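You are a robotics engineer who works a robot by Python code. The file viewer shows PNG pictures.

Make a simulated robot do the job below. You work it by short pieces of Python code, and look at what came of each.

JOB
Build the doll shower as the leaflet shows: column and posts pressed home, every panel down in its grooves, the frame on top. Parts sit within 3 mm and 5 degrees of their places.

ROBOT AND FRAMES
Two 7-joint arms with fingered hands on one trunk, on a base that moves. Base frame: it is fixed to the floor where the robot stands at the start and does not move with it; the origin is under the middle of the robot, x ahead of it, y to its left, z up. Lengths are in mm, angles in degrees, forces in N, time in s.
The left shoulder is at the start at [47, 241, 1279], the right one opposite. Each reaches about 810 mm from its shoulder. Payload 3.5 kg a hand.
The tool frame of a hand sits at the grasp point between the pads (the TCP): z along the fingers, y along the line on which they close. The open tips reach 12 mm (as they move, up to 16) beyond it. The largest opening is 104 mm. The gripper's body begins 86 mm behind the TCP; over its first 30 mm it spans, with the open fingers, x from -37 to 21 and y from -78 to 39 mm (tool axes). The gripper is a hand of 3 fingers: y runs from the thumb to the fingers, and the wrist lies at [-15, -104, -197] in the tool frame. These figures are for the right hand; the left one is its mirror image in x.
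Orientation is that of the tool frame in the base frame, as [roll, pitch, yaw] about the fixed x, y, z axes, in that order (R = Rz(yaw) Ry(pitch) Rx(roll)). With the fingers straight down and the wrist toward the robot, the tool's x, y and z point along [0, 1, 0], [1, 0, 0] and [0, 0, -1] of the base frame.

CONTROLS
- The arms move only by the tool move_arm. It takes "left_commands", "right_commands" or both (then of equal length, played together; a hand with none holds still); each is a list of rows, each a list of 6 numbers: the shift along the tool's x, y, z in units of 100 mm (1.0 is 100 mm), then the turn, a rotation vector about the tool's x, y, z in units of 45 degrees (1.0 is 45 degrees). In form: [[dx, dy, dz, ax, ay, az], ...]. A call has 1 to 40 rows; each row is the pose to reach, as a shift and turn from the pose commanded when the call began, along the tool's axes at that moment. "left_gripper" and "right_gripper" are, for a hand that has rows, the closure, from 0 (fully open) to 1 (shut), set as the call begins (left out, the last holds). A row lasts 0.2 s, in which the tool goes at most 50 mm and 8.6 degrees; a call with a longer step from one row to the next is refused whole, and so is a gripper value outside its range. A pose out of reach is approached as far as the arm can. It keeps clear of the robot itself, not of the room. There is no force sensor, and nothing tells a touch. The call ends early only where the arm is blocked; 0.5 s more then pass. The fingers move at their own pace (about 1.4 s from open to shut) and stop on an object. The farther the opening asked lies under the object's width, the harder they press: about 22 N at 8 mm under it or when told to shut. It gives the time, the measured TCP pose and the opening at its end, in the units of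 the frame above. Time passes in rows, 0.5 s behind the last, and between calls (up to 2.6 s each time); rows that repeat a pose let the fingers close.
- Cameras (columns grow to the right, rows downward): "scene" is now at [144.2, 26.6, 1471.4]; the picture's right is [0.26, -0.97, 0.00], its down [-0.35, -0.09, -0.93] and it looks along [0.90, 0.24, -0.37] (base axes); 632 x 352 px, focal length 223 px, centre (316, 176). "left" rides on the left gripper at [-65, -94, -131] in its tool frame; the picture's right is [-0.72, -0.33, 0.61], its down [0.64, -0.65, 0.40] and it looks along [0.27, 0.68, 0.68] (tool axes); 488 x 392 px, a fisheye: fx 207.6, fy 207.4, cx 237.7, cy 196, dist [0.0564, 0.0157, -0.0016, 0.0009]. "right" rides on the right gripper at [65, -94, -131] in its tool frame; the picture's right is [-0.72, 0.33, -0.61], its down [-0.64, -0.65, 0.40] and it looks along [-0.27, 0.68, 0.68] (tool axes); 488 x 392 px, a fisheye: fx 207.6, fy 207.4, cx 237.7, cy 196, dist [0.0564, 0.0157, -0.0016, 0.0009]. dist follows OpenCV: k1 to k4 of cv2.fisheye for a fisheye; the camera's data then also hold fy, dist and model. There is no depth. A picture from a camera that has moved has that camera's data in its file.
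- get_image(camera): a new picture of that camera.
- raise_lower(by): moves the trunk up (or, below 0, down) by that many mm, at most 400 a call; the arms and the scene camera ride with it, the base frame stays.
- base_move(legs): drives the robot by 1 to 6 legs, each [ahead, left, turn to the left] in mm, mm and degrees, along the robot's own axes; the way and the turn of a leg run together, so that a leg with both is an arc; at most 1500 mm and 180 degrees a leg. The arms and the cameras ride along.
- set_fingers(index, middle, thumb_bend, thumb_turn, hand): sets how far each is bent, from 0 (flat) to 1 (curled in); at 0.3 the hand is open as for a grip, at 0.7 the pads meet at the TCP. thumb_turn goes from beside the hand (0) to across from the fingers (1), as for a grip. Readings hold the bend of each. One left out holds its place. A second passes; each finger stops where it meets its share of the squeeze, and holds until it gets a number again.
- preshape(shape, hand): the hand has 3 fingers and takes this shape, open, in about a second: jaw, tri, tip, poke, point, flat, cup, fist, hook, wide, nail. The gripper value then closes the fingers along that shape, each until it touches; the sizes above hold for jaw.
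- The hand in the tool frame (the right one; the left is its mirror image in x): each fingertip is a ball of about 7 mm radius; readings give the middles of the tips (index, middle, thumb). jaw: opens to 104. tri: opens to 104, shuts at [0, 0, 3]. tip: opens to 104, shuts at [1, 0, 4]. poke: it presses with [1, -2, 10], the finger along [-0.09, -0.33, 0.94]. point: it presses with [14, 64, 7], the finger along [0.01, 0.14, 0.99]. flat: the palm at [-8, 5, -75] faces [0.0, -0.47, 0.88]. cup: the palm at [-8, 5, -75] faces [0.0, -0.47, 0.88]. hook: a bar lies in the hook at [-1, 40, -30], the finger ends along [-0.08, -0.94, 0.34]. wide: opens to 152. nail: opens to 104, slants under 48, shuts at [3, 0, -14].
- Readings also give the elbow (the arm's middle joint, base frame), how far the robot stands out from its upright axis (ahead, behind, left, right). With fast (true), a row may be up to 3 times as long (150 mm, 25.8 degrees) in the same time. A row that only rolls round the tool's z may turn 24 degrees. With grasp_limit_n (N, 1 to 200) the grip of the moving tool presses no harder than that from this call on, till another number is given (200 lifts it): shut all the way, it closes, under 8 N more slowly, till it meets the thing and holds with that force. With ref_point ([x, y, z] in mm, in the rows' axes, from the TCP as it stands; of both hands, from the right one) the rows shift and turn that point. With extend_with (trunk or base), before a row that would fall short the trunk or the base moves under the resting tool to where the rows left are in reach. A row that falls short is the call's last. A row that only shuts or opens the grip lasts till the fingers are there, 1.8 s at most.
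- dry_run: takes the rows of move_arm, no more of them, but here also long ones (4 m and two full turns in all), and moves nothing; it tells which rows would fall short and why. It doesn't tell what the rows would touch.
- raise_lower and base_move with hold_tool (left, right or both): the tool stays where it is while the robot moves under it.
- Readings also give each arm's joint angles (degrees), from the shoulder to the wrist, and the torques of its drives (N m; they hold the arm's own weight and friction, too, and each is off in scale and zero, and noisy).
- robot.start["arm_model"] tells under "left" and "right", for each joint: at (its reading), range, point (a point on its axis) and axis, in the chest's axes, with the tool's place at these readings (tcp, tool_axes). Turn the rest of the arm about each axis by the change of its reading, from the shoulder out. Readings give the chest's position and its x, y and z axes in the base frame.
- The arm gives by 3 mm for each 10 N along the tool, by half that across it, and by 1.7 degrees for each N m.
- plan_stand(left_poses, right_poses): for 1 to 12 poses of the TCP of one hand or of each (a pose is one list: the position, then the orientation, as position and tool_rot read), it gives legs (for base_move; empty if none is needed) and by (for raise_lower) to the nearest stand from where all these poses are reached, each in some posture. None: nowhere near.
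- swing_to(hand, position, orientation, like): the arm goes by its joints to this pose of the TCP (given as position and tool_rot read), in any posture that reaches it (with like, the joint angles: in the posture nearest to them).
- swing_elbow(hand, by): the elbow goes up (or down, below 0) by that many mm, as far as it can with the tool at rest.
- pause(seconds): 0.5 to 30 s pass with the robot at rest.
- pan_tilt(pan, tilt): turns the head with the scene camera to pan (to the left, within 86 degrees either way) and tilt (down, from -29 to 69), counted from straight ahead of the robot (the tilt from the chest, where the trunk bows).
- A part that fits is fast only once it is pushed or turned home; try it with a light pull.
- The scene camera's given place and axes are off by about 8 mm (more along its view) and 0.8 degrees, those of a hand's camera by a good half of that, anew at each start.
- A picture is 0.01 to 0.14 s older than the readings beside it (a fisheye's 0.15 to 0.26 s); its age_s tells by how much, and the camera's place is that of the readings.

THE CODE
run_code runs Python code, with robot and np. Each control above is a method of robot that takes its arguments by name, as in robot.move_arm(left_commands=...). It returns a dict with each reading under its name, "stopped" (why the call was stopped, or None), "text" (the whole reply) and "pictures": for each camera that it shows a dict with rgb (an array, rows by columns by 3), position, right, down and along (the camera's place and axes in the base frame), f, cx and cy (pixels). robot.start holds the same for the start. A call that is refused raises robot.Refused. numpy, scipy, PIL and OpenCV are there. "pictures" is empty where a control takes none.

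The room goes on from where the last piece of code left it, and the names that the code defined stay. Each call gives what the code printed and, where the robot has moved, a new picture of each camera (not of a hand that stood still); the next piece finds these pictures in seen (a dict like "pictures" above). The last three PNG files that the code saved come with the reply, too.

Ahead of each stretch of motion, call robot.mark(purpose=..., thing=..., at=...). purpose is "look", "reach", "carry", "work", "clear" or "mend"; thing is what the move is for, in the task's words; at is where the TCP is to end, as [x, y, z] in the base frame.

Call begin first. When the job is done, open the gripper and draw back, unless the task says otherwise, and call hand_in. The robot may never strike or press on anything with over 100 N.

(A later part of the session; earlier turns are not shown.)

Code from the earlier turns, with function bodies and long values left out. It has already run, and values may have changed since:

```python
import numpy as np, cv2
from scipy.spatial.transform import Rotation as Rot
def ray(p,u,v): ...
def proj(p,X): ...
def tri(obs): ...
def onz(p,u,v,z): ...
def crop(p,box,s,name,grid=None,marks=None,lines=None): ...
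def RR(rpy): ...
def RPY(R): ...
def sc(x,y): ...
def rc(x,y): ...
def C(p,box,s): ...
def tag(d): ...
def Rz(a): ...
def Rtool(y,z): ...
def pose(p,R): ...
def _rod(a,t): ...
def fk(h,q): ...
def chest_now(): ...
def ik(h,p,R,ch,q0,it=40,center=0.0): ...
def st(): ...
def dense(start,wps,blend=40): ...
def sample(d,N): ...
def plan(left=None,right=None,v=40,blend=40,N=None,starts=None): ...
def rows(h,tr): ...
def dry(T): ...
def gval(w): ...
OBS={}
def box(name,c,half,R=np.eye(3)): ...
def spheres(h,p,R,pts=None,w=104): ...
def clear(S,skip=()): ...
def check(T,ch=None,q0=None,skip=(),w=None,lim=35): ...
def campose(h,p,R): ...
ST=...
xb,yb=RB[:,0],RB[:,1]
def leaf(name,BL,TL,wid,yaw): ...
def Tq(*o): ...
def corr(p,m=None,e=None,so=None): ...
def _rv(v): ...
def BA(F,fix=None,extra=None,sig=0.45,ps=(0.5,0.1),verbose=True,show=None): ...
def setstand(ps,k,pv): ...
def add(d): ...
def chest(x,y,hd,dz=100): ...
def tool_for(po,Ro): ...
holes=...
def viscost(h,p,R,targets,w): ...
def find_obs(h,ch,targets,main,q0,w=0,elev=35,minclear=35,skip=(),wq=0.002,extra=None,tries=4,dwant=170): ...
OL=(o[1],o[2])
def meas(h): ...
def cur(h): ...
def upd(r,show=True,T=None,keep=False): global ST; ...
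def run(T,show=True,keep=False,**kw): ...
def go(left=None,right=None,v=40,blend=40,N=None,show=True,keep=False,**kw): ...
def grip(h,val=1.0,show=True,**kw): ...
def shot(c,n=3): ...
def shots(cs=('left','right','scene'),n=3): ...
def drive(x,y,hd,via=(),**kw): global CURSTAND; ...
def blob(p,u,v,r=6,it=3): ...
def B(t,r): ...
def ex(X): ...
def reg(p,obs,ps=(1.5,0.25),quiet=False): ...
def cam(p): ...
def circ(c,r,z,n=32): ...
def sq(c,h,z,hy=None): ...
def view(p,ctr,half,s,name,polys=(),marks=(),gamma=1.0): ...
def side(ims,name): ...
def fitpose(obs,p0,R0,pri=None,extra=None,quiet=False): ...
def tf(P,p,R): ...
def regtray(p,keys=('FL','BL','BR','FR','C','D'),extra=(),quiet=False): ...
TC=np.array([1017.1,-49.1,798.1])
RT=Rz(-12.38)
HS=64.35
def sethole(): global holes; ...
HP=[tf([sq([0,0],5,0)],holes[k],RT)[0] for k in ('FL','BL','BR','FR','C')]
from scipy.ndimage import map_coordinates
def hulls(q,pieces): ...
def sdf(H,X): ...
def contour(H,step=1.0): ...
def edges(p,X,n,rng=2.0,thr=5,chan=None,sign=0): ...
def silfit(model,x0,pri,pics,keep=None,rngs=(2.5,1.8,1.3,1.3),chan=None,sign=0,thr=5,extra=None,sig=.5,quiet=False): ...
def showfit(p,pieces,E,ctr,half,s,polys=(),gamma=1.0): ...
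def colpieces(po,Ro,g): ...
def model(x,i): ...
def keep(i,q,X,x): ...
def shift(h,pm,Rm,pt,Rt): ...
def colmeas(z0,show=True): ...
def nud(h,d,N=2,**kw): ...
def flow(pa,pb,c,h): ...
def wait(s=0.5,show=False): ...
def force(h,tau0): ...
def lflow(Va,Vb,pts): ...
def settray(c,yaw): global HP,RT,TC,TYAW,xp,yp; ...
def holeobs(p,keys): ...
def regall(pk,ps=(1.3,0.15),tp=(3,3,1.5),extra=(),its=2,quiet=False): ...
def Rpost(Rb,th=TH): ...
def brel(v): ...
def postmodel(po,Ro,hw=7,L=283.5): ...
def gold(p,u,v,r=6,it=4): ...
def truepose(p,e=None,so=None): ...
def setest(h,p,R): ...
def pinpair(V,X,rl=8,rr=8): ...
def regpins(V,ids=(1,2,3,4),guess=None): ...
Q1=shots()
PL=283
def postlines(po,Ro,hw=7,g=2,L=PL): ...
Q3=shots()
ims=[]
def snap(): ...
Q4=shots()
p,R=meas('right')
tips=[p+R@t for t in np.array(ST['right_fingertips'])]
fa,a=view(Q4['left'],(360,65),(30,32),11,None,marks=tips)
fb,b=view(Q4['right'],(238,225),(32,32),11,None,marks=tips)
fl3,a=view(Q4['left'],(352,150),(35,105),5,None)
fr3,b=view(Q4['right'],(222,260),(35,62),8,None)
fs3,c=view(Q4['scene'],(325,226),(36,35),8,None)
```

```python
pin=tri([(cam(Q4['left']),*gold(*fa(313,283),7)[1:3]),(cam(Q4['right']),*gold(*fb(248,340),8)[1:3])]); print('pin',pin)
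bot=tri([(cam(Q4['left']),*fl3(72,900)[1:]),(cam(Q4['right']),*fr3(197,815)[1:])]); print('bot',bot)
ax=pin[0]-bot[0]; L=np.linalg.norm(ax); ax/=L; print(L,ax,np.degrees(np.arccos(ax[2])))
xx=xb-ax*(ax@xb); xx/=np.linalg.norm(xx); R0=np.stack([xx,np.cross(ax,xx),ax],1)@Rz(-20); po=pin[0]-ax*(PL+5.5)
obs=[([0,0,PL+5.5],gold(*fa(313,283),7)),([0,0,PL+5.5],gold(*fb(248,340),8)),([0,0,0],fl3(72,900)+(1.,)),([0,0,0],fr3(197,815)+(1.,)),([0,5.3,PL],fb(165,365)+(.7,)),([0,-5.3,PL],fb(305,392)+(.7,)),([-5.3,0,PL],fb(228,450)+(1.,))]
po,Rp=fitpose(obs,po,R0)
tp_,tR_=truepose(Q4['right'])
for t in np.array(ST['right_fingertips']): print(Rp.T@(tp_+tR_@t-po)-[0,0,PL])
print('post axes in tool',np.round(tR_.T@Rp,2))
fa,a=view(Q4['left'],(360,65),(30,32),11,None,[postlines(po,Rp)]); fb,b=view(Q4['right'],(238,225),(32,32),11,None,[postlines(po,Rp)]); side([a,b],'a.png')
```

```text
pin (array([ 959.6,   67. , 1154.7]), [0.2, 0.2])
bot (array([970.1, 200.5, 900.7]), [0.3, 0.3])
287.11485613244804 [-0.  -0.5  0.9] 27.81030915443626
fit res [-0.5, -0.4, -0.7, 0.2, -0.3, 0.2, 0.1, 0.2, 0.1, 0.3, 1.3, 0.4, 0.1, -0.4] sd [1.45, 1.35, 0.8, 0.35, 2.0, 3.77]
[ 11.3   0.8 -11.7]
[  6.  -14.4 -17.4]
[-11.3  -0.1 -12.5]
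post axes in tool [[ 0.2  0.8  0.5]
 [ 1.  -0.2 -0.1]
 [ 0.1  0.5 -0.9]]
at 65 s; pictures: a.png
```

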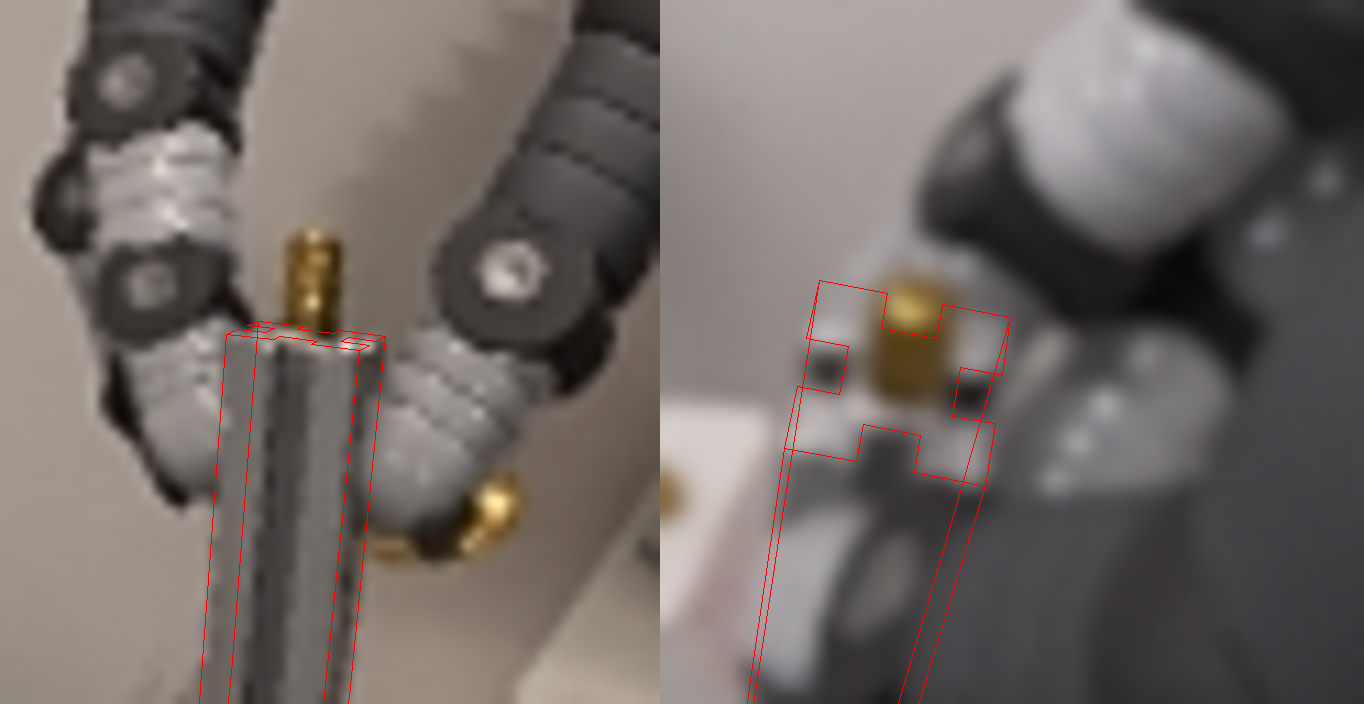

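```python
OBS.pop('cabin',None); box('column',holes['C']+RT@[-28,0,135],[31,17,132],RT)
setest('right',tp_,tR_)
print(RPY(Rp))
tg=shift('right',po,Rp,holes['BL']+[0,0,45],RT)
T=plan(right=[tg],v=20); check(T,lim=50,w={'right':5})
Gp=tR_.T@(po-tp_); print([(p+R@Gp).round().tolist() for p,R in T['right']])
robot.mark(purpose="carry",thing="post",at=tg[0].tolist())
run(T,keep=True); wait()
print(ST['right_fingertips'],ST['right_bend'],ST['right_gripper_width'])
Q5=shots()
regall([(Q5['left'],('FL','BR','FR','D')),(Q5['right'],('FL','BL','D'))],tp=(.5,.5,.2),ps=(2,.15))
po=holes['BL']+[0,0,45]
fa,a=view(Q5['left'],po+[0,0,150],(45,75),7,None,[postlines(po,RT),HP]); fb,b=view(Q5['right'],po+[0,0,200],(55,75),7,None,[postlines(po,RT),HP]); side([a,b],'a.png')
```

```text
[26.4 -8.8 12.5]
right rows 14 ikerr 0.0 limit margin (26, 2) q [49.0, 3.0, -33.0, 75.0, 11.0, -73.0, 70.0] elbow [ 729.6 -196.4 1194.5] {'column': (48, 'finger', 11)}
[[973.0, 198.0, 898.0], [981.0, 188.0, 894.0], [994.0, 171.0, 887.0], [1006.0, 154.0, 881.0], [1018.0, 137.0, 875.0], [1030.0, 119.0, 869.0], [1041.0, 101.0, 864.0], [1052.0, 84.0, 859.0], [1062.0, 66.0, 855.0], [1071.0, 48.0, 851.0], [1080.0, 30.0, 848.0], [1088.0, 13.0, 845.0], [1093.0, 3.0, 844.0], [1095.0, -1.0, 843.0]]
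    right meas-cmd [-0.1  1.1 -0.8] [0.19, -0.26, 0.02]
t 67.8 base [461.0, 48.5, -0.5] chest [472.7, 47.7, 1380.8] trunk [-475.0, 279.0]
  left [933.2, 298.2, 1155.0] [-178.7, 5.3, 73.7] w 8.3 q [34.1, 41.3, -16.7, 115.4, 50.7, -91.0, 19.8] el [644.8, 479.3, 1198.7]
  right [1095.2, -5.0, 1114.9] [-176.4, -30.7, 61.3] w 4.0 q [52.9, 8.0, -41.5, 74.8, 17.0, -71.4, 76.6] el [739.6, -220.0, 1208.2]
[[6.2, 8.2, 4.7], [-10.9, 5.2, 1.2], [-0.9, -13.4, 2.7]] [0.68, 0.71, 0.67, 1.0] 4.0
tray [1016.9  -47.9  798.1] -13.89 E [0.0, 0.7, -0.9, -0.0, 0.1, -0.0, 0.6, -0.0, 1.9, 0.0, 0.0, 0.0] res [0.2, 0.8, 0.6, -0.2, -0.1, -0.5, -1.1, -0.0, 0.0, -0.0, 0.6, 0.4, -1.0, -0.8]
at 68 s; pictures: scene, right, a.png
```

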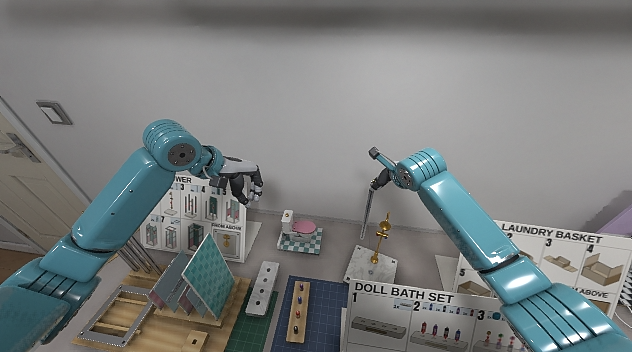

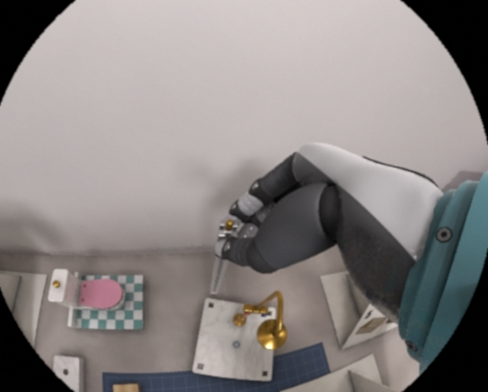

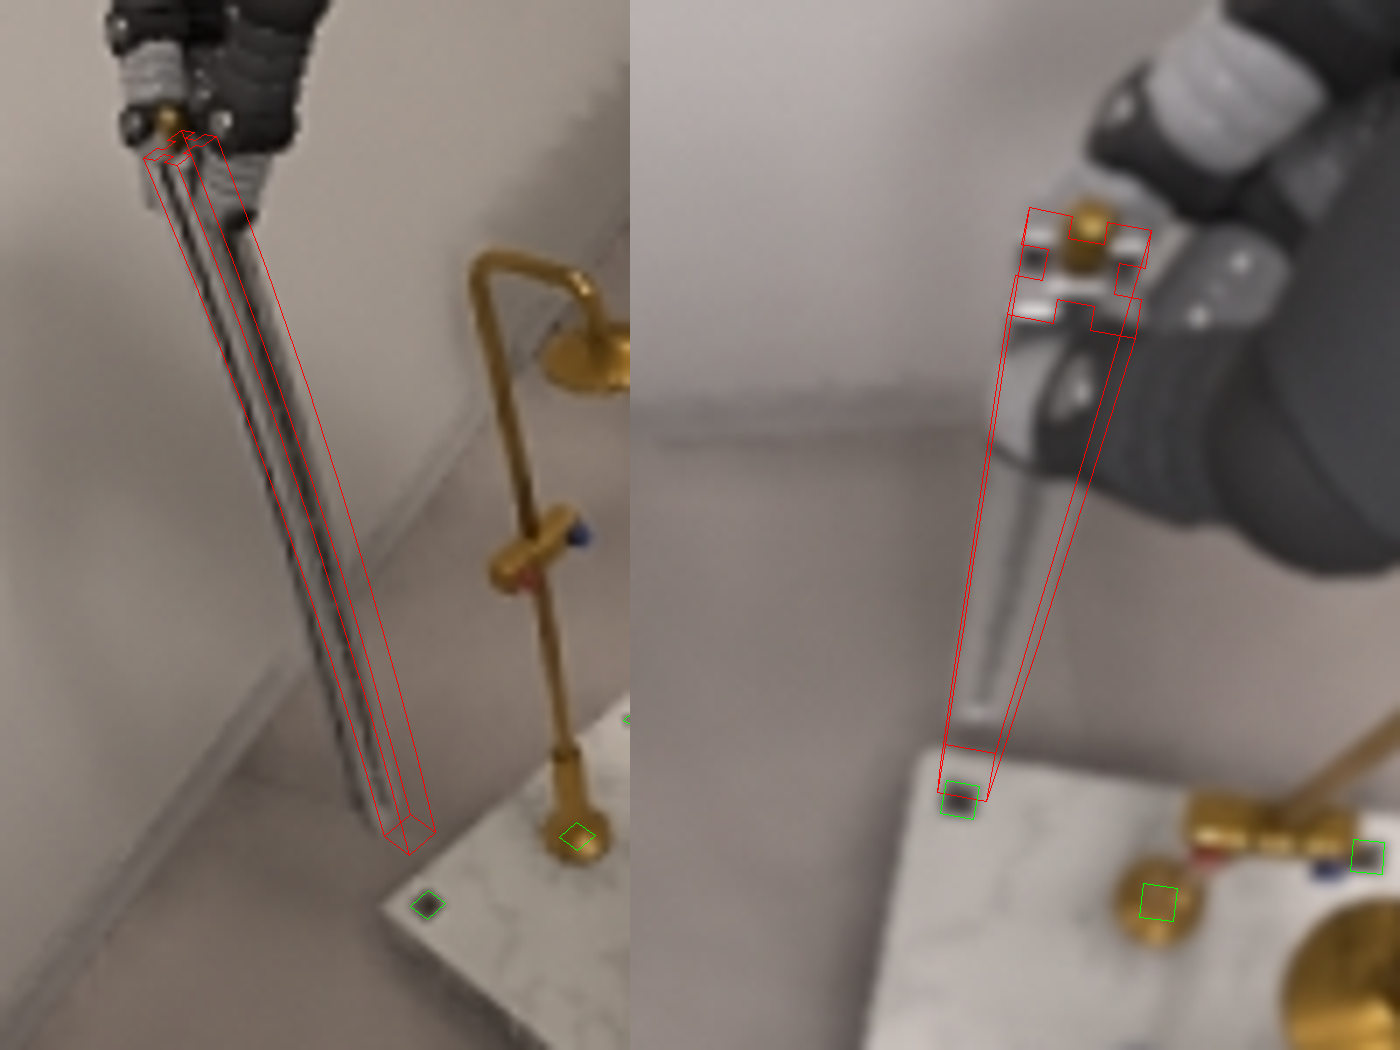

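```python
obs=[([0,0,PL+5.5],gold(*fa(169,128),5)),([0,0,PL+5.5],gold(*fb(460,238),8)),([0,0,0],fa(373,803)+(1.,)),([-7,0,0],fb(347,720)+(1.,)),([0,5.3,PL],fb(405,262)+(.7,)),([0,-5.3,PL],fb(500,278)+(.7,))]
po,Rp=fitpose(obs,po,RT); print(RT.T@(po-holes['BL']),RPY(RT.T@Rp))
setest('right',*truepose(Q5['right']))
tg=shift('right',po,Rp,holes['BL']+[0,0,28],RT)
T=plan(left=[(np.array([972,175,990.]),OL[1]),OL],right=[tg],v=38,blend=100); check(T,lim=45,w={'right':5})
run(T,keep=True); wait()
print(ST['right_fingertips'],ST['right_bend'],ST['right_gripper_width'])
Q6=shots(('left','right'))
print(flow(Q5['right'],Q6['right'],(230,226),7))
regall([(Q6['left'],('FL','BR','FR','D')),(Q6['right'],('FL','FR','D'))],tp=(.5,.5,.2),ps=(2,.15))
po=holes['BL']+[0,0,28]
fa,a=view(Q6['left'],po+[0,0,30],(30,45),11,None,[postlines(po,RT),HP]); fb,b=view(Q6['right'],po+[0,0,220],(30,45),11,None,[postlines(po,RT),HP]); side([a,b],'a.png')
```

```text
fit res [-0.9, -0.1, 0.2, 1.8, -0.2, 0.1, 0.1, 0.2, -0.0, -1.4, 0.0, -1.3] sd [1.71, 1.76, 0.82, 0.35, 0.35, 5.93]
[21.9 -0.6 46.6] [-0.2 -4.3  0.8]
left rows 13 ikerr 0.0 limit margin (25, 2) q [34.0, 2.0, -42.0, 48.0, 16.0, -38.0, 21.0] elbow [ 676.6  275.1 1137.7] {'table': (44, 'finger', 12), 'cabin': (43, 'finger', 12)}
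right rows 13 ikerr 0.0 limit margin (30, 2) q [53.0, 7.0, -41.0, 70.0, 19.0, -71.0, 76.0] elbow [ 739.7 -212.5 1209.4] {'column': (36, 'finger', 12), 'cabin': (-9, 'thumb', 12)}
arm-arm 157
    left meas-cmd [ 0.  -1.2  0.1] [-0.2, 0.07, 0.25]
    right meas-cmd [-2.3 -0.3  1.3] [-0.0, 0.02, 0.01]
t 71.5 base [461.0, 48.5, -0.5] chest [472.8, 47.7, 1380.8] trunk [-475.0, 279.0]
  left [995.1, 94.1, 838.2] [-178.7, 5.7, 75.2] w 8.3 q [34.2, 1.0, -40.4, 47.5, 15.4, -38.3, 20.4] el [674.9, 273.6, 1138.2]
  right [1092.4, -5.9, 1097.1] [-171.5, -29.6, 58.1] w 4.9 q [53.1, 6.8, -40.6, 70.5, 19.3, -71.5, 75.8] el [737.3, -212.3, 1206.8]
[[6.2, 8.2, 4.7], [-11.6, 5.1, 0.4], [-0.5, -12.9, 3.1]] [0.68, 0.71, 0.67, 1.0] 4.6
[-0.11, -0.45, 0.93]
tray [1016.8  -48.   798.1] -13.89 E [1.0, 0.9, 1.2, 0.0, -0.0, -0.0, -0.9, -0.9, 1.7, 0.1, -0.0, 0.0] res [0.6, 0.1, 0.6, -0.4, -0.3, 0.0, -2.5, 0.4, 0.6, -0.5, 0.2, 0.4, -2.3, -0.1]
at 72 s; pictures: scene, right, left, a.png
```

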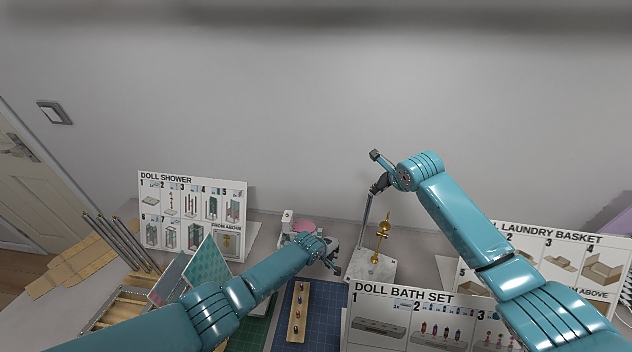

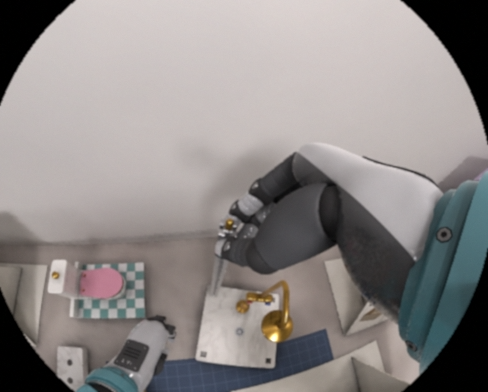

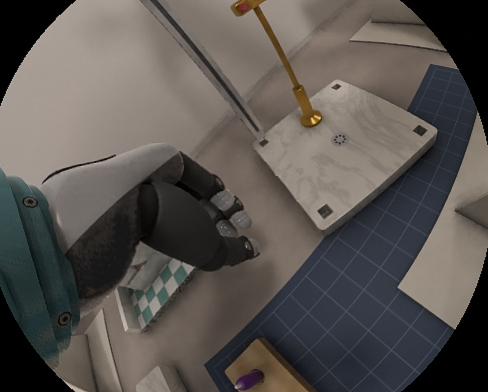

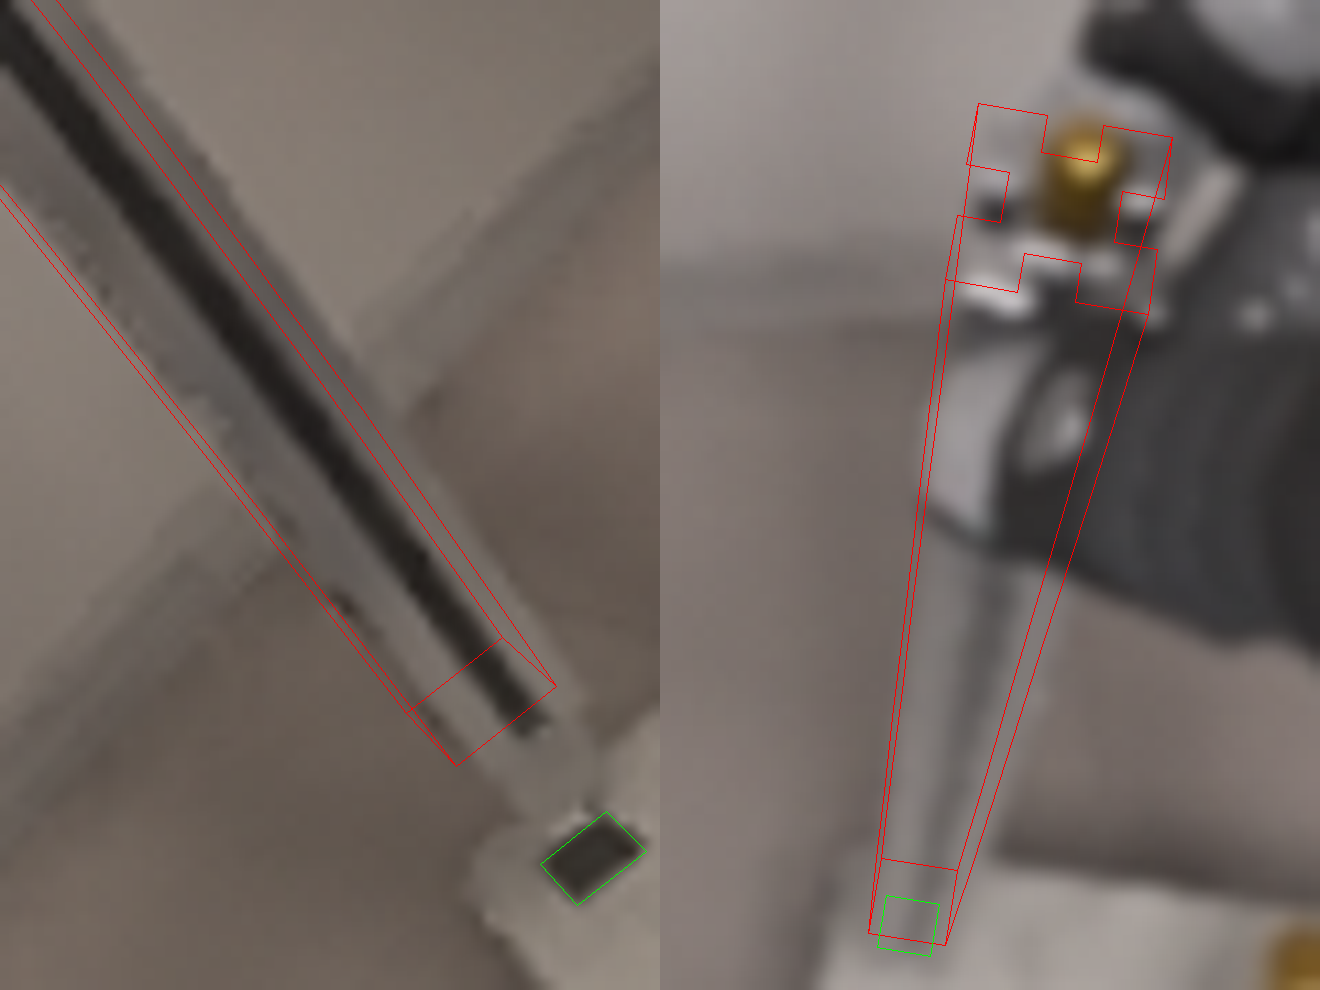

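```python
def shotf(c,n=10):
    p=shot(c,1); A=np.array([p['rgb']]+[robot.get_image(camera=c)['pictures'][c]['rgb'] for i in range(n-1)],float)
    m=A.mean((1,2),keepdims=True); A=(A/m*m.mean(0,keepdims=True)).mean(0); p['f32']=A; p['rgb']=np.clip(A,0,255).round().astype(np.uint8); return p
def stretch(p,ctr,half,lo=2,hi=98):
    q=dict(p); c=proj(cam(p),ctr) if len(ctr)==3 else np.array(ctr); hx,hy=(half,half) if np.isscalar(half) else half
    A=p.get('f32',p['rgb']).astype(float); sub=A[max(0,int(c[1]-hy)):int(c[1]+hy),max(0,int(c[0]-hx)):int(c[0]+hx)]
    a=np.percentile(sub,lo,axis=(0,1)); b=np.percentile(sub,hi,axis=(0,1)); q['rgb']=np.clip((A-a)/(b-a)*255,0,255).astype(np.uint8); return q
def sview(p,ctr,half,s,polys=(),marks=(),lo=2,hi=98): return view(stretch(p,ctr,half,lo,hi),ctr,half,s,None,polys,marks)
Q7={c:shotf(c) for c in ('left','right')}
for c in Q7: Q7[c]['E']=Q6[c]['E']
fa,a=sview(Q7['left'],po+[0,0,0],(20,24),17,lo=12); fb,b=sview(Q7['right'],po+[0,0,20],(18,24),17); side([a,b],'a.png')
print(cam(Q7['left'])['position'],cam(Q7['right'])['position'])
```

```text
[893.6  69.7 974.3] [1024.7   19.7 1250.6]
at 72 s; pictures: a.png
```

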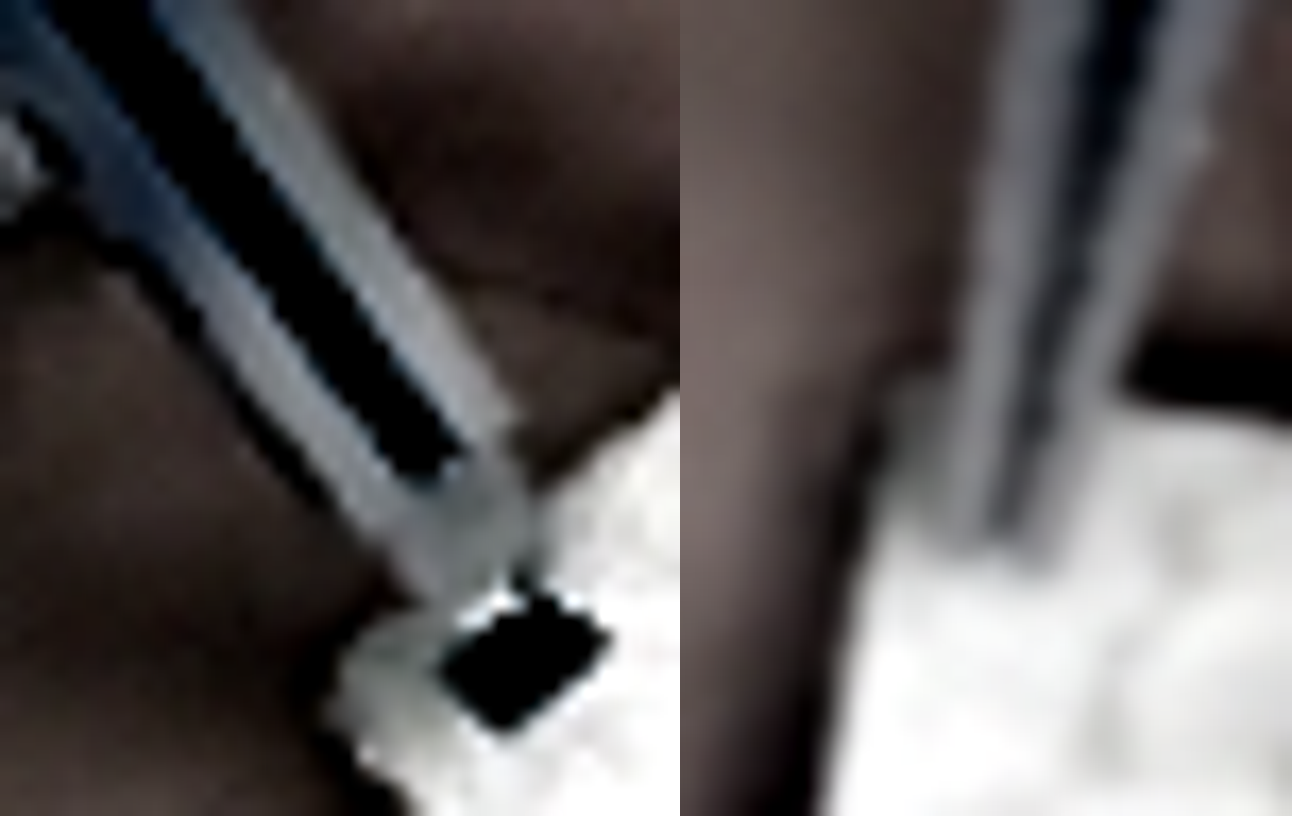

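```python
lib9=r'''
def ridge(p,A,B,n=25,wmm=4.4,rng=3.0,sign=-1):
    q=cam(p); I=p.get('f32',p['rgb']).astype(float).mean(-1); out=[]
    for t in np.linspace(0,1,n):
        X=A*(1-t)+B*t; c=proj(q,X); d=proj(q,X+(B-A)/np.linalg.norm(B-A))-c; d/=np.linalg.norm(d); nn=np.array([-d[1],d[0]])
        if not(6<c[0]<I.shape[1]-6 and 6<c[1]<I.shape[0]-6): continue
        hw=max(1.0,wmm/2*q['f']/np.linalg.norm(X-q['position'])); s=np.arange(-rng-3*hw,rng+3*hw,.1)
        pr=np.mean([map_coordinates(I,[c[1]+s*nn[1]+o*d[1],c[0]+s*nn[0]+o*d[0]],order=1,mode='nearest') for o in (-1,0,1)],0)
        off=np.arange(-rng,rng,.05); sg=hw*.9; K=(1-((s[None]-off[:,None])/sg)**2)*np.exp(-.5*((s[None]-off[:,None])/sg)**2); K-=K.mean(1,keepdims=True)
        sc=sign*(K@pr); k=sc.argmax()
        if 0<k<len(off)-1: out.append(c+nn*off[k])
    return np.array(out)
def linedist(q,A,B,U):
    n=np.cross(A-q['position'],B-q['position']); n/=np.linalg.norm(n)
    return U@n*q['f']
def rays(q,U): return np.array([ray(q,*u)[1] for u in U])
def fitpost(po,Ro,lines,pts=(),pri=(4,4,4,2,2,3),extra=None,its=2,sig=.35):
    for it in range(its):
        Ls=[]
        for p,a,b,n in lines:
            U=ridge(p,po+Ro@np.array(a,float),po+Ro@np.array(b,float),n,rng=3.5 if it==0 else 1.5); Ls.append((cam(p),np.array(a,float),np.array(b,float),rays(cam(p),U),U))
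        def ex(pp,R):
            r=[linedist(q,pp+R@a,pp+R@b,D)/(sig*np.sqrt(len(D)/4)) for q,a,b,D,U in Ls]
            if extra: r.append(np.atleast_1d(extra(pp,R)))
            return np.concatenate(r)
        po,Ro=fitpose(pts,po,Ro,pri,ex,quiet=it<its-1)
    return po,Ro
'''
open('lib9.py','w').write(lib9); exec(lib9)
L_,R_=Q7['left'],Q7['right']
pinR=gold(R_,230,226,8)
ft,b2=sview(R_,(229,231),(14,14),24)
fa3,a=sview(L_,(225,95),(48,56),8); side([a,b2],'b.png')
pts=[([-7,0,0],fa(442,474)+(.3,)),([-7,0,0],fb(1000-680,555)+(.35,)),([0,0,PL+5.5],pinR)]
tp_,tR_=truepose(R_); tips=np.array(ST['right_fingertips']); mid=tp_+tR_@(tips[0]+tips[2])/2
po2,Rp2=fitpost(po+RT@[0,-2,-3],RT,[(L_,[-7,0,8],[-7,0,150],14),(R_,[-7,0,15],[-7,0,150],8)],pts,extra=lambda p,R:(R.T@(mid-p)-[0,0,PL-12])/[1.2,1.2,2])
print(RT.T@(po2-holes['BL']),RPY(RT.T@Rp2))
def pegl(po,Ro,ph=4.5,pl=10.5): return tf([sq([0,0],ph,-pl)]+[[[a*ph,b*ph,0],[a*ph,b*ph,-pl]] for a in (1,-1) for b in (1,-1)]+[[[-7,-2.2,40],[-7,-2.2,0],[-7,2.2,0],[-7,2.2,40]],[[2.2,7,40],[2.2,7,0],[-2.2,7,0],[-2.2,7,40]]],po,Ro)
fa_,a=sview(L_,po,(20,24),17,[postlines(po2,Rp2),HP,pegl(po2,Rp2)],lo=5); fb_,b=sview(R_,po+[0,0,20],(18,24),17,[postlines(po2,Rp2),HP,pegl(po2,Rp2)]); side([a,b],'a.png')
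```

```text
fit res [-0.4, 0.4, 0.4, 0.1, -0.2, 0.1, 0.0, -0.1, -0.1, -0.1, -0.2, -0.0, -0.0, 0.1, 0.1, 0.0, 0.2, 0.2, 0.3, 0.2, -0.3, -0.4, -0.2, 0.0, -0.1, -0.5, -0.2, 0.1, -0.4, 1.3, -0.9, -0.0, 0.0, 0.0, 0.0, 0.0, 0.1] sd [0.69, 0.48, 0.67, 0.13, 0.11, 2.61]
[-4.2 -1.6 27.2] [-0.1  0.8  0.6]
at 72 s; pictures: b.png, a.png
```

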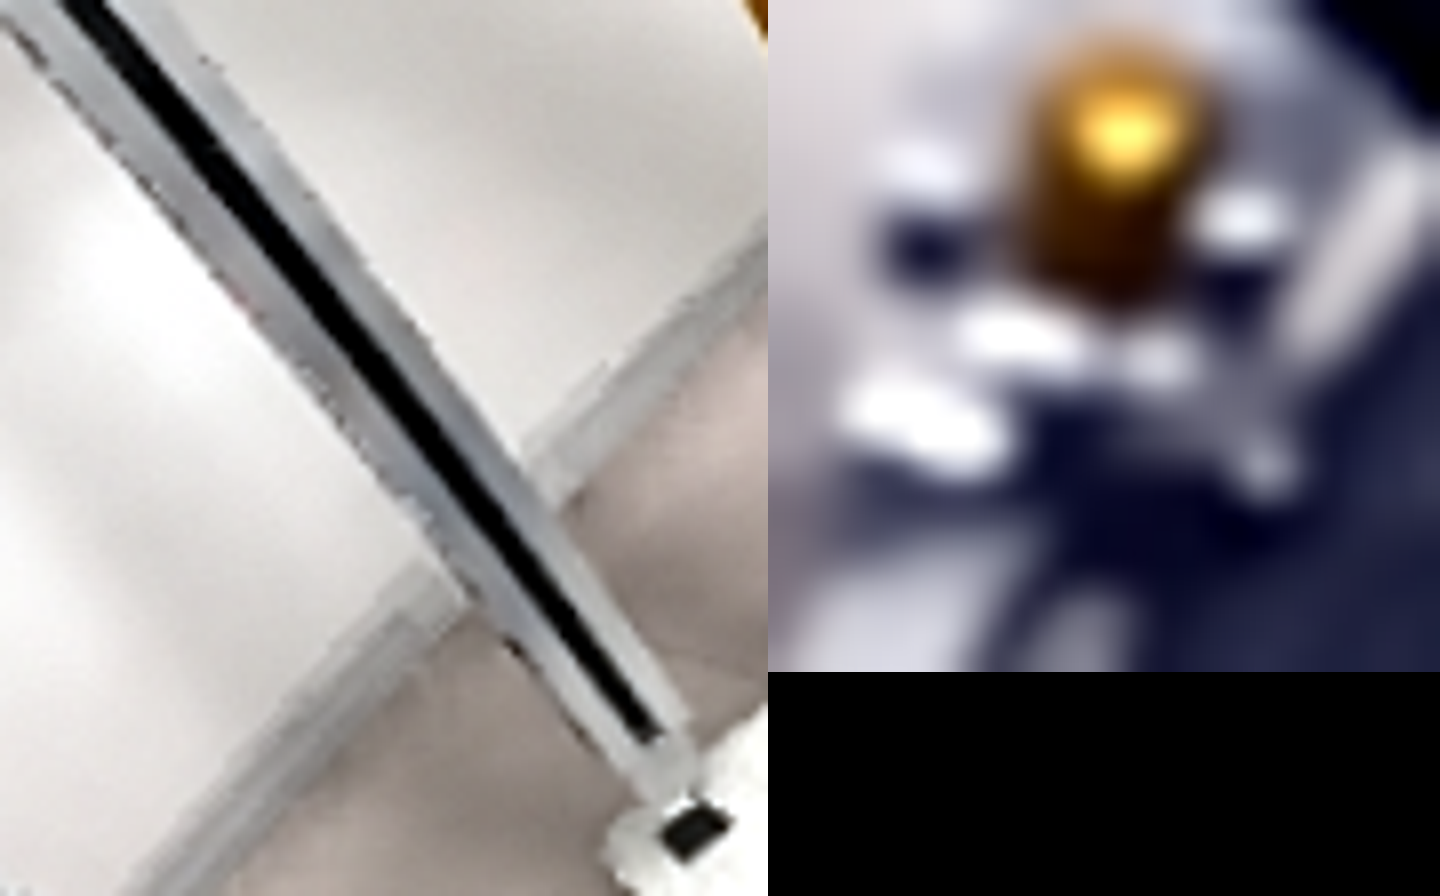

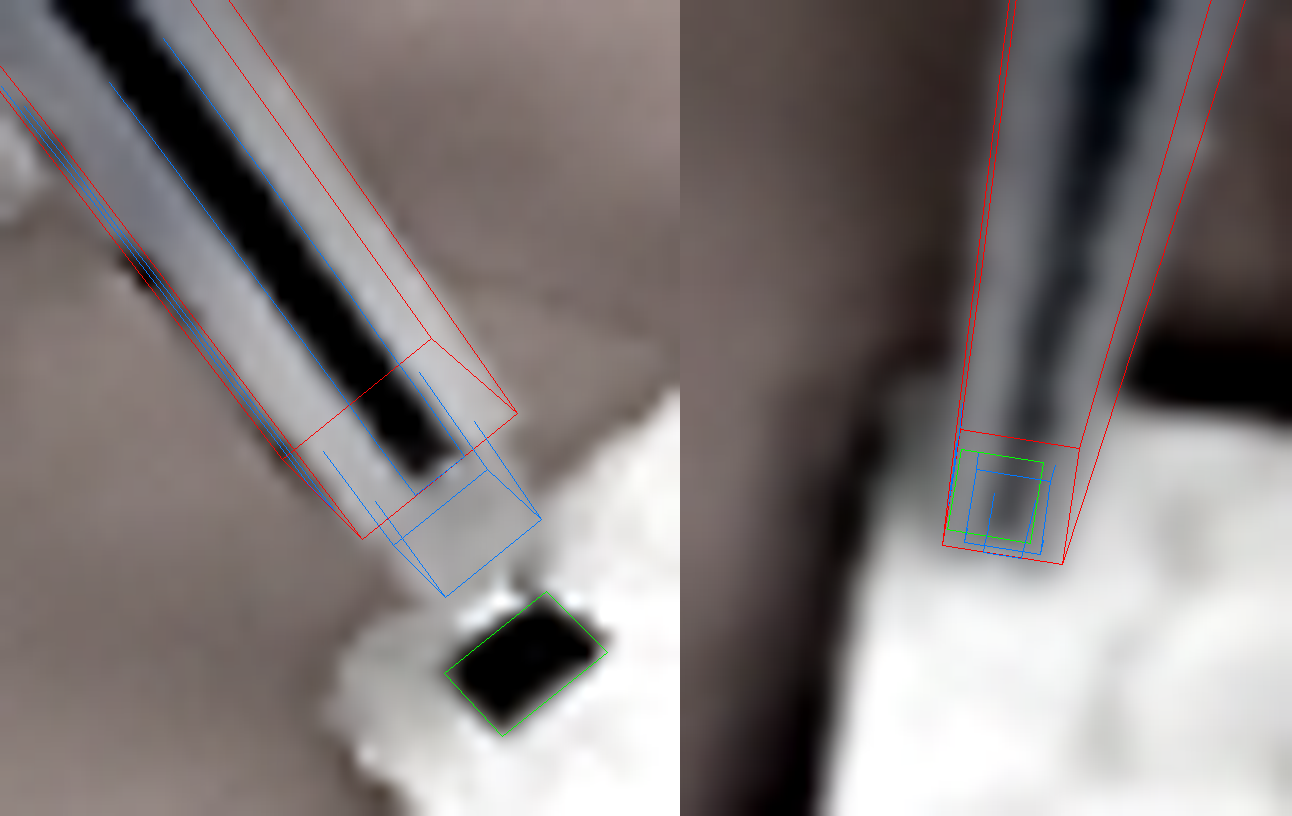

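```python
bl=blob(L_,*proj(cam(L_),holes['BL'])+[-.3,-.3],5.3); print(bl[1:3],proj(cam(L_),holes['BL']))
regall([(L_,('FL','BR','FR','D')),(R_,('FL','FR','D'))],tp=(.5,.5,.2),ps=(2,.15),extra=[(np.array([HS,HS,0]),bl[:3]+(.15,)),(np.array([42.4,0,3.5]),gold(R_,*proj(cam(R_),holes['C']+[0,0,3]),7.5)[:3]+(1.,))])
pts=[([-4.5,0,0],fa(436,466)+(.3,)),([-7,0,0],fb(1000-680,560)+(.35,)),([0,0,PL+5.5],pinR),([0,5.3,PL],ft(930-768,248)+(.5,)),([0,-5.3,PL],ft(1245-768,282)+(.5,))]
tp_,tR_=truepose(R_); mid=tp_+tR_@(tips[0]+tips[2])/2
po2,Rp2=fitpost(po2,Rp2,[(L_,[-7,0,8],[-7,0,150],14),(R_,[-7,0,15],[-7,0,150],8)],pts,extra=lambda p,R:(R.T@(mid-p)-[0,0,PL-12])/[1.5,1.5,3],pri=(4,4,4,2,2,5))
print(RT.T@(po2-holes['BL']),RPY(RT.T@Rp2))
fa_,a=sview(L_,po,(20,24),17,[postlines(po2,Rp2),HP,pegl(po2,Rp2)],lo=5); fb_,b=sview(R_,po+[0,0,20],(18,24),17,[postlines(po2,Rp2),HP,pegl(po2,Rp2)]); side([a,b],'a.png')
```

```text
(np.float64(263.0250775594622), np.float64(142.27210444674247)) [263.4 142.5]
tray [1016.7  -48.   798.1] -13.88 E [1.0, 1.0, 1.7, -0.0, 0.1, -0.1, -0.8, -0.8, 1.7, 0.1, -0.0, 0.0] res [0.1, 0.2, 0.4, -0.7, -0.1, -0.2, -2.7, 0.0, 0.6, 0.4, 0.6, -0.4, 0.2, 0.3, -2.2, -0.1, -0.1, 0.1]
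fit res [-0.9, 0.7, 0.3, 0.1, -0.6, 0.5, -0.3, -1.1, 0.7, 0.2, 0.0, -0.1, -0.1, -0.1, -0.2, -0.1, -0.1, -0.1, -0.1, -0.1, -0.1, 0.0, 0.0, -0.1, -0.5, -0.3, -0.2, 0.0, 0.0, -0.5, -0.3, 0.1, -0.4, 1.0, -0.5, 0.0, 0.0, -0.0, 0.0, 0.0, 0.0] sd [0.7, 0.45, 0.72, 0.12, 0.11, 2.38]
[-4.7 -1.5 26.7] [-0.1  1.   1.2]
at 72 s; pictures: a.png
```

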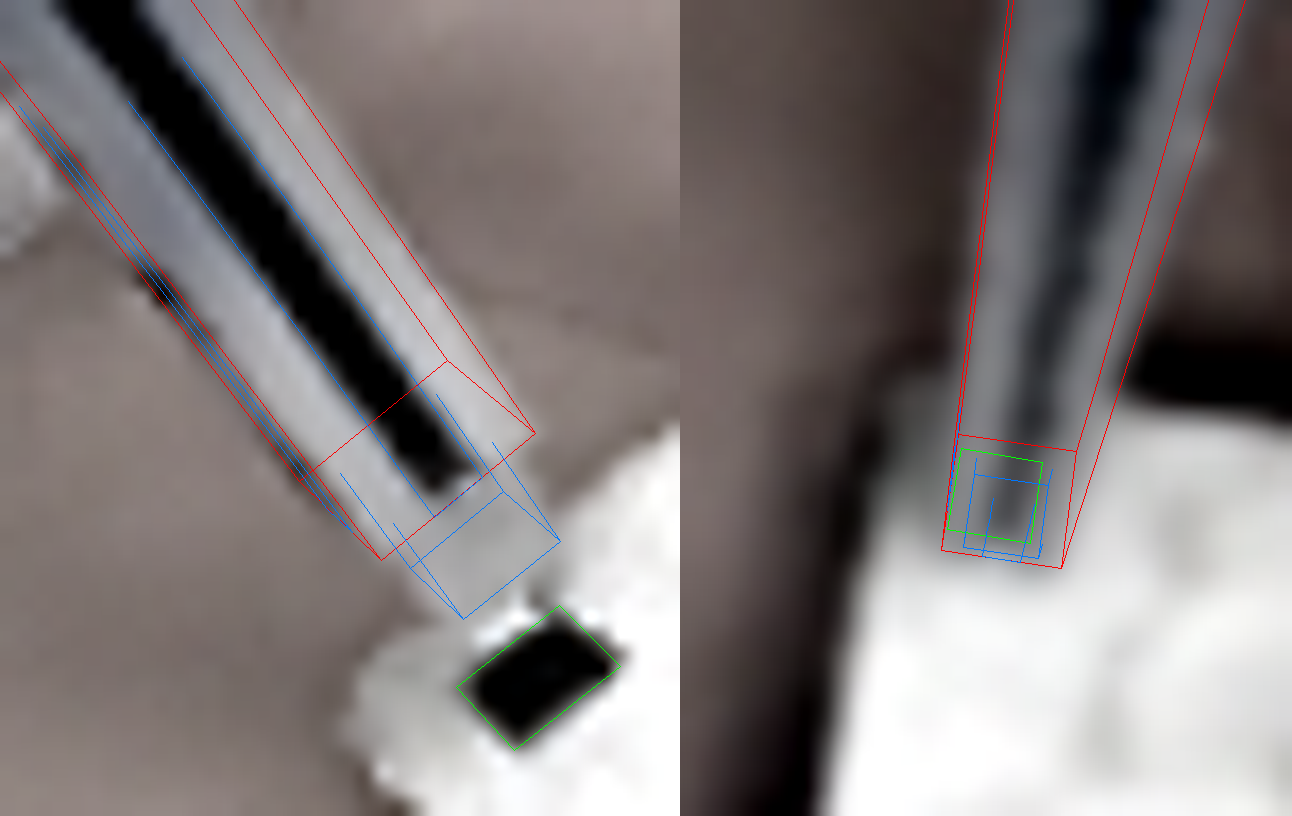

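```python
setest('right',tp_,tR_)
go(right=[shift('right',po2,Rp2,holes['BL']+[0,0,14.5],RT@Rz(0.4))],N=4,keep=True,show=False); wait()
print(ST['right_fingertips'],ST['right_gripper_width'])
def carryE(Vn,Vo):
    # a camera that has not moved keeps its corrected pose, whatever the new reading says
    a=cam(Vo); b=corr(Vn); A=np.stack([a['right'],a['down'],a['along']],1); Bm=np.stack([b['right'],b['down'],b['along']],1)
    return np.concatenate([Bm.T@(a['position']-b['position']),np.degrees(Rot.from_matrix(Bm.T@A).as_rotvec())])
Q8={c:shotf(c) for c in ('left','right')}
print('left moved',[flow(L_,Q8['left'],proj(cam(L_),holes[k]),8) for k in ('FL','BR','FR','D')])
Q8['left']['E']=carryE(Q8['left'],L_)
Q8['right']['E']=R_['E']; reg(Q8['right'],[(TC+RT@X,o) for X,o in holeobs(Q8['right'],('FL','FR','D'))]+[(holes['C']+[0,0,3.5],gold(Q8['right'],*proj(cam(Q8['right']),holes['C']+[0,0,3]),7.5)[:3]+(1.,))],ps=(2,.15))
print('in hand',flow(R_,Q8['right'],(230,226),7),flow(R_,Q8['right'],(218,278),6))
po=holes['BL']+[0,0,14.5]
def pegl(po,Ro,ph=4.5,pl=12): return tf([sq([0,0],ph,-pl)]+[[[a*ph,b*ph,0],[a*ph,b*ph,-pl]] for a in (1,-1) for b in (1,-1)]+[[[-7,-2.2,40],[-7,-2.2,0],[-4.5,-2.2,0],[-4.5,2.2,0],[-7,2.2,0],[-7,2.2,40]]],po,Ro)
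fa,a=sview(Q8['left'],po,(18,20),18,[postlines(po,RT),HP,pegl(po,RT)],lo=3); fb,b=sview(Q8['right'],po+[0,0,20],(16,20),18,[postlines(po,RT),HP,pegl(po,RT)]); side([a,b],'a.png')
fa,a=sview(Q8['left'],po,(18,20),18,lo=3); fb,b=sview(Q8['right'],po+[0,0,20],(16,20),18); side([a,b],'b.png')
```

```text
[[6.2, 8.2, 4.7], [-11.6, 5.1, 0.4], [-0.5, -12.9, 3.1]] 4.6
left moved [[0.16, -0.13, 0.99], [0.14, -0.09, 0.99], [0.14, -0.05, 1.0], [0.15, -0.09, 0.99]]
reg right [-0.13, -0.41, 1.31, 0.04, 0.01, 0.01] res [0.8, -0.3, 0.1, 0.6, -2.0, -0.5, 0.0, -0.1]
in hand [0.07, -0.04, 0.98] [0.02, 0.22, 0.99]
at 74 s; pictures: scene, right, a.png, b.png
```

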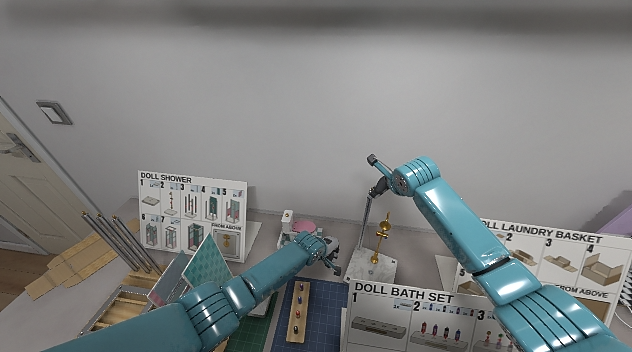

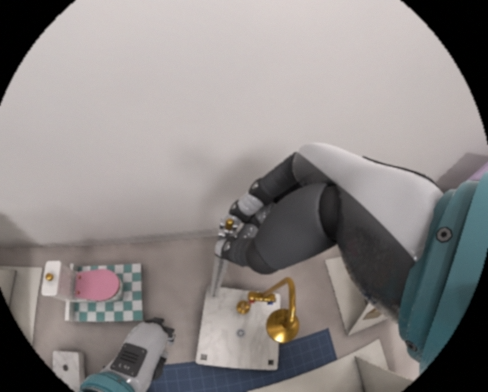

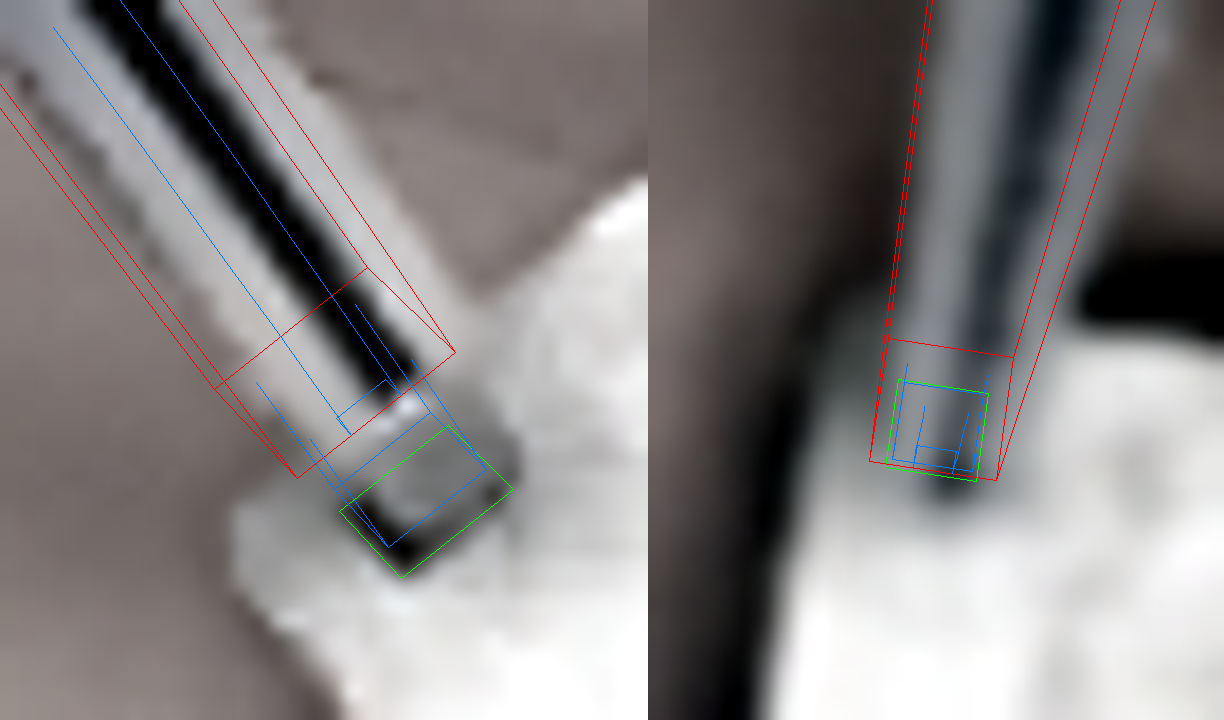

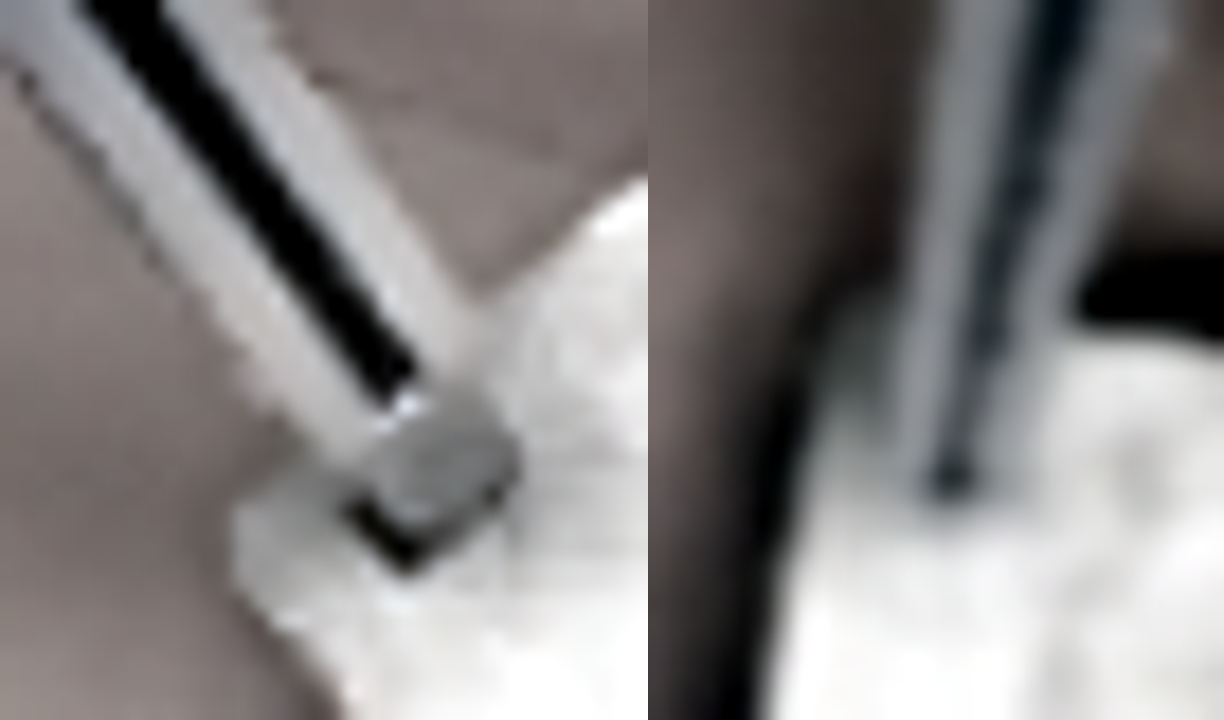

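```python
L2,R2=Q8['left'],Q8['right']
def pin_pts(R2): 
    d=np.array(flow(R_,R2,(230,230),9)[:2]); return [(m,(R2,o[1]+d[0],o[2]+d[1],o[3])) for m,o in [([0,0,PL+5.5],pinR),([0,5.3,PL],ft(930-768,248)+(.5,)),([0,-5.3,PL],ft(1245-768,282)+(.5,))]]
pts=[([-4.5,0,0],fa(396,394)+(.3,)),([-7,0,0],fb(300,508)+(.5,))]+pin_pts(R2)
tp_,tR_=truepose(R2); mid=tp_+tR_@(tips[0]+tips[2])/2
po3,Rp3=fitpost(po,RT,[(L2,[-7,0,8],[-7,0,150],14),(R2,[-7,0,15],[-7,0,150],8)],pts,extra=lambda p,R:(R.T@(mid-p)-[0,0,PL-12])/[1.5,1.5,3],pri=(3,3,1.2,2,2,5))
print(RT.T@(po3-holes['BL']),RPY(RT.T@Rp3))
fa_,a=sview(L2,po,(18,20),18,[postlines(po3,Rp3),HP,pegl(po3,Rp3)],lo=3); fb_,b=sview(R2,po+[0,0,20],(16,20),18,[postlines(po3,Rp3),HP,pegl(po3,Rp3)]); side([a,b],'a.png')
```

```text
fit res [-0.0, 0.4, -0.3, -0.6, -0.5, 0.6, -0.5, -1.1, 0.8, -0.1, 0.1, 0.1, 0.0, -0.0, -0.0, -0.1, -0.0, -0.2, -0.2, -0.2, -0.3, -0.2, -0.4, -0.2, 0.2, 0.1, -0.0, 0.1, 0.3, -0.3, -0.2, 0.3, -0.0, 0.5, -0.5, -0.1, 0.0, 0.3, 0.0, 0.0, 0.0] sd [0.83, 0.47, 0.72, 0.11, 0.13, 2.34]
[-3.5 -1.7 15.5] [-0.2  0.6  1.2]
at 74 s; pictures: a.png
```

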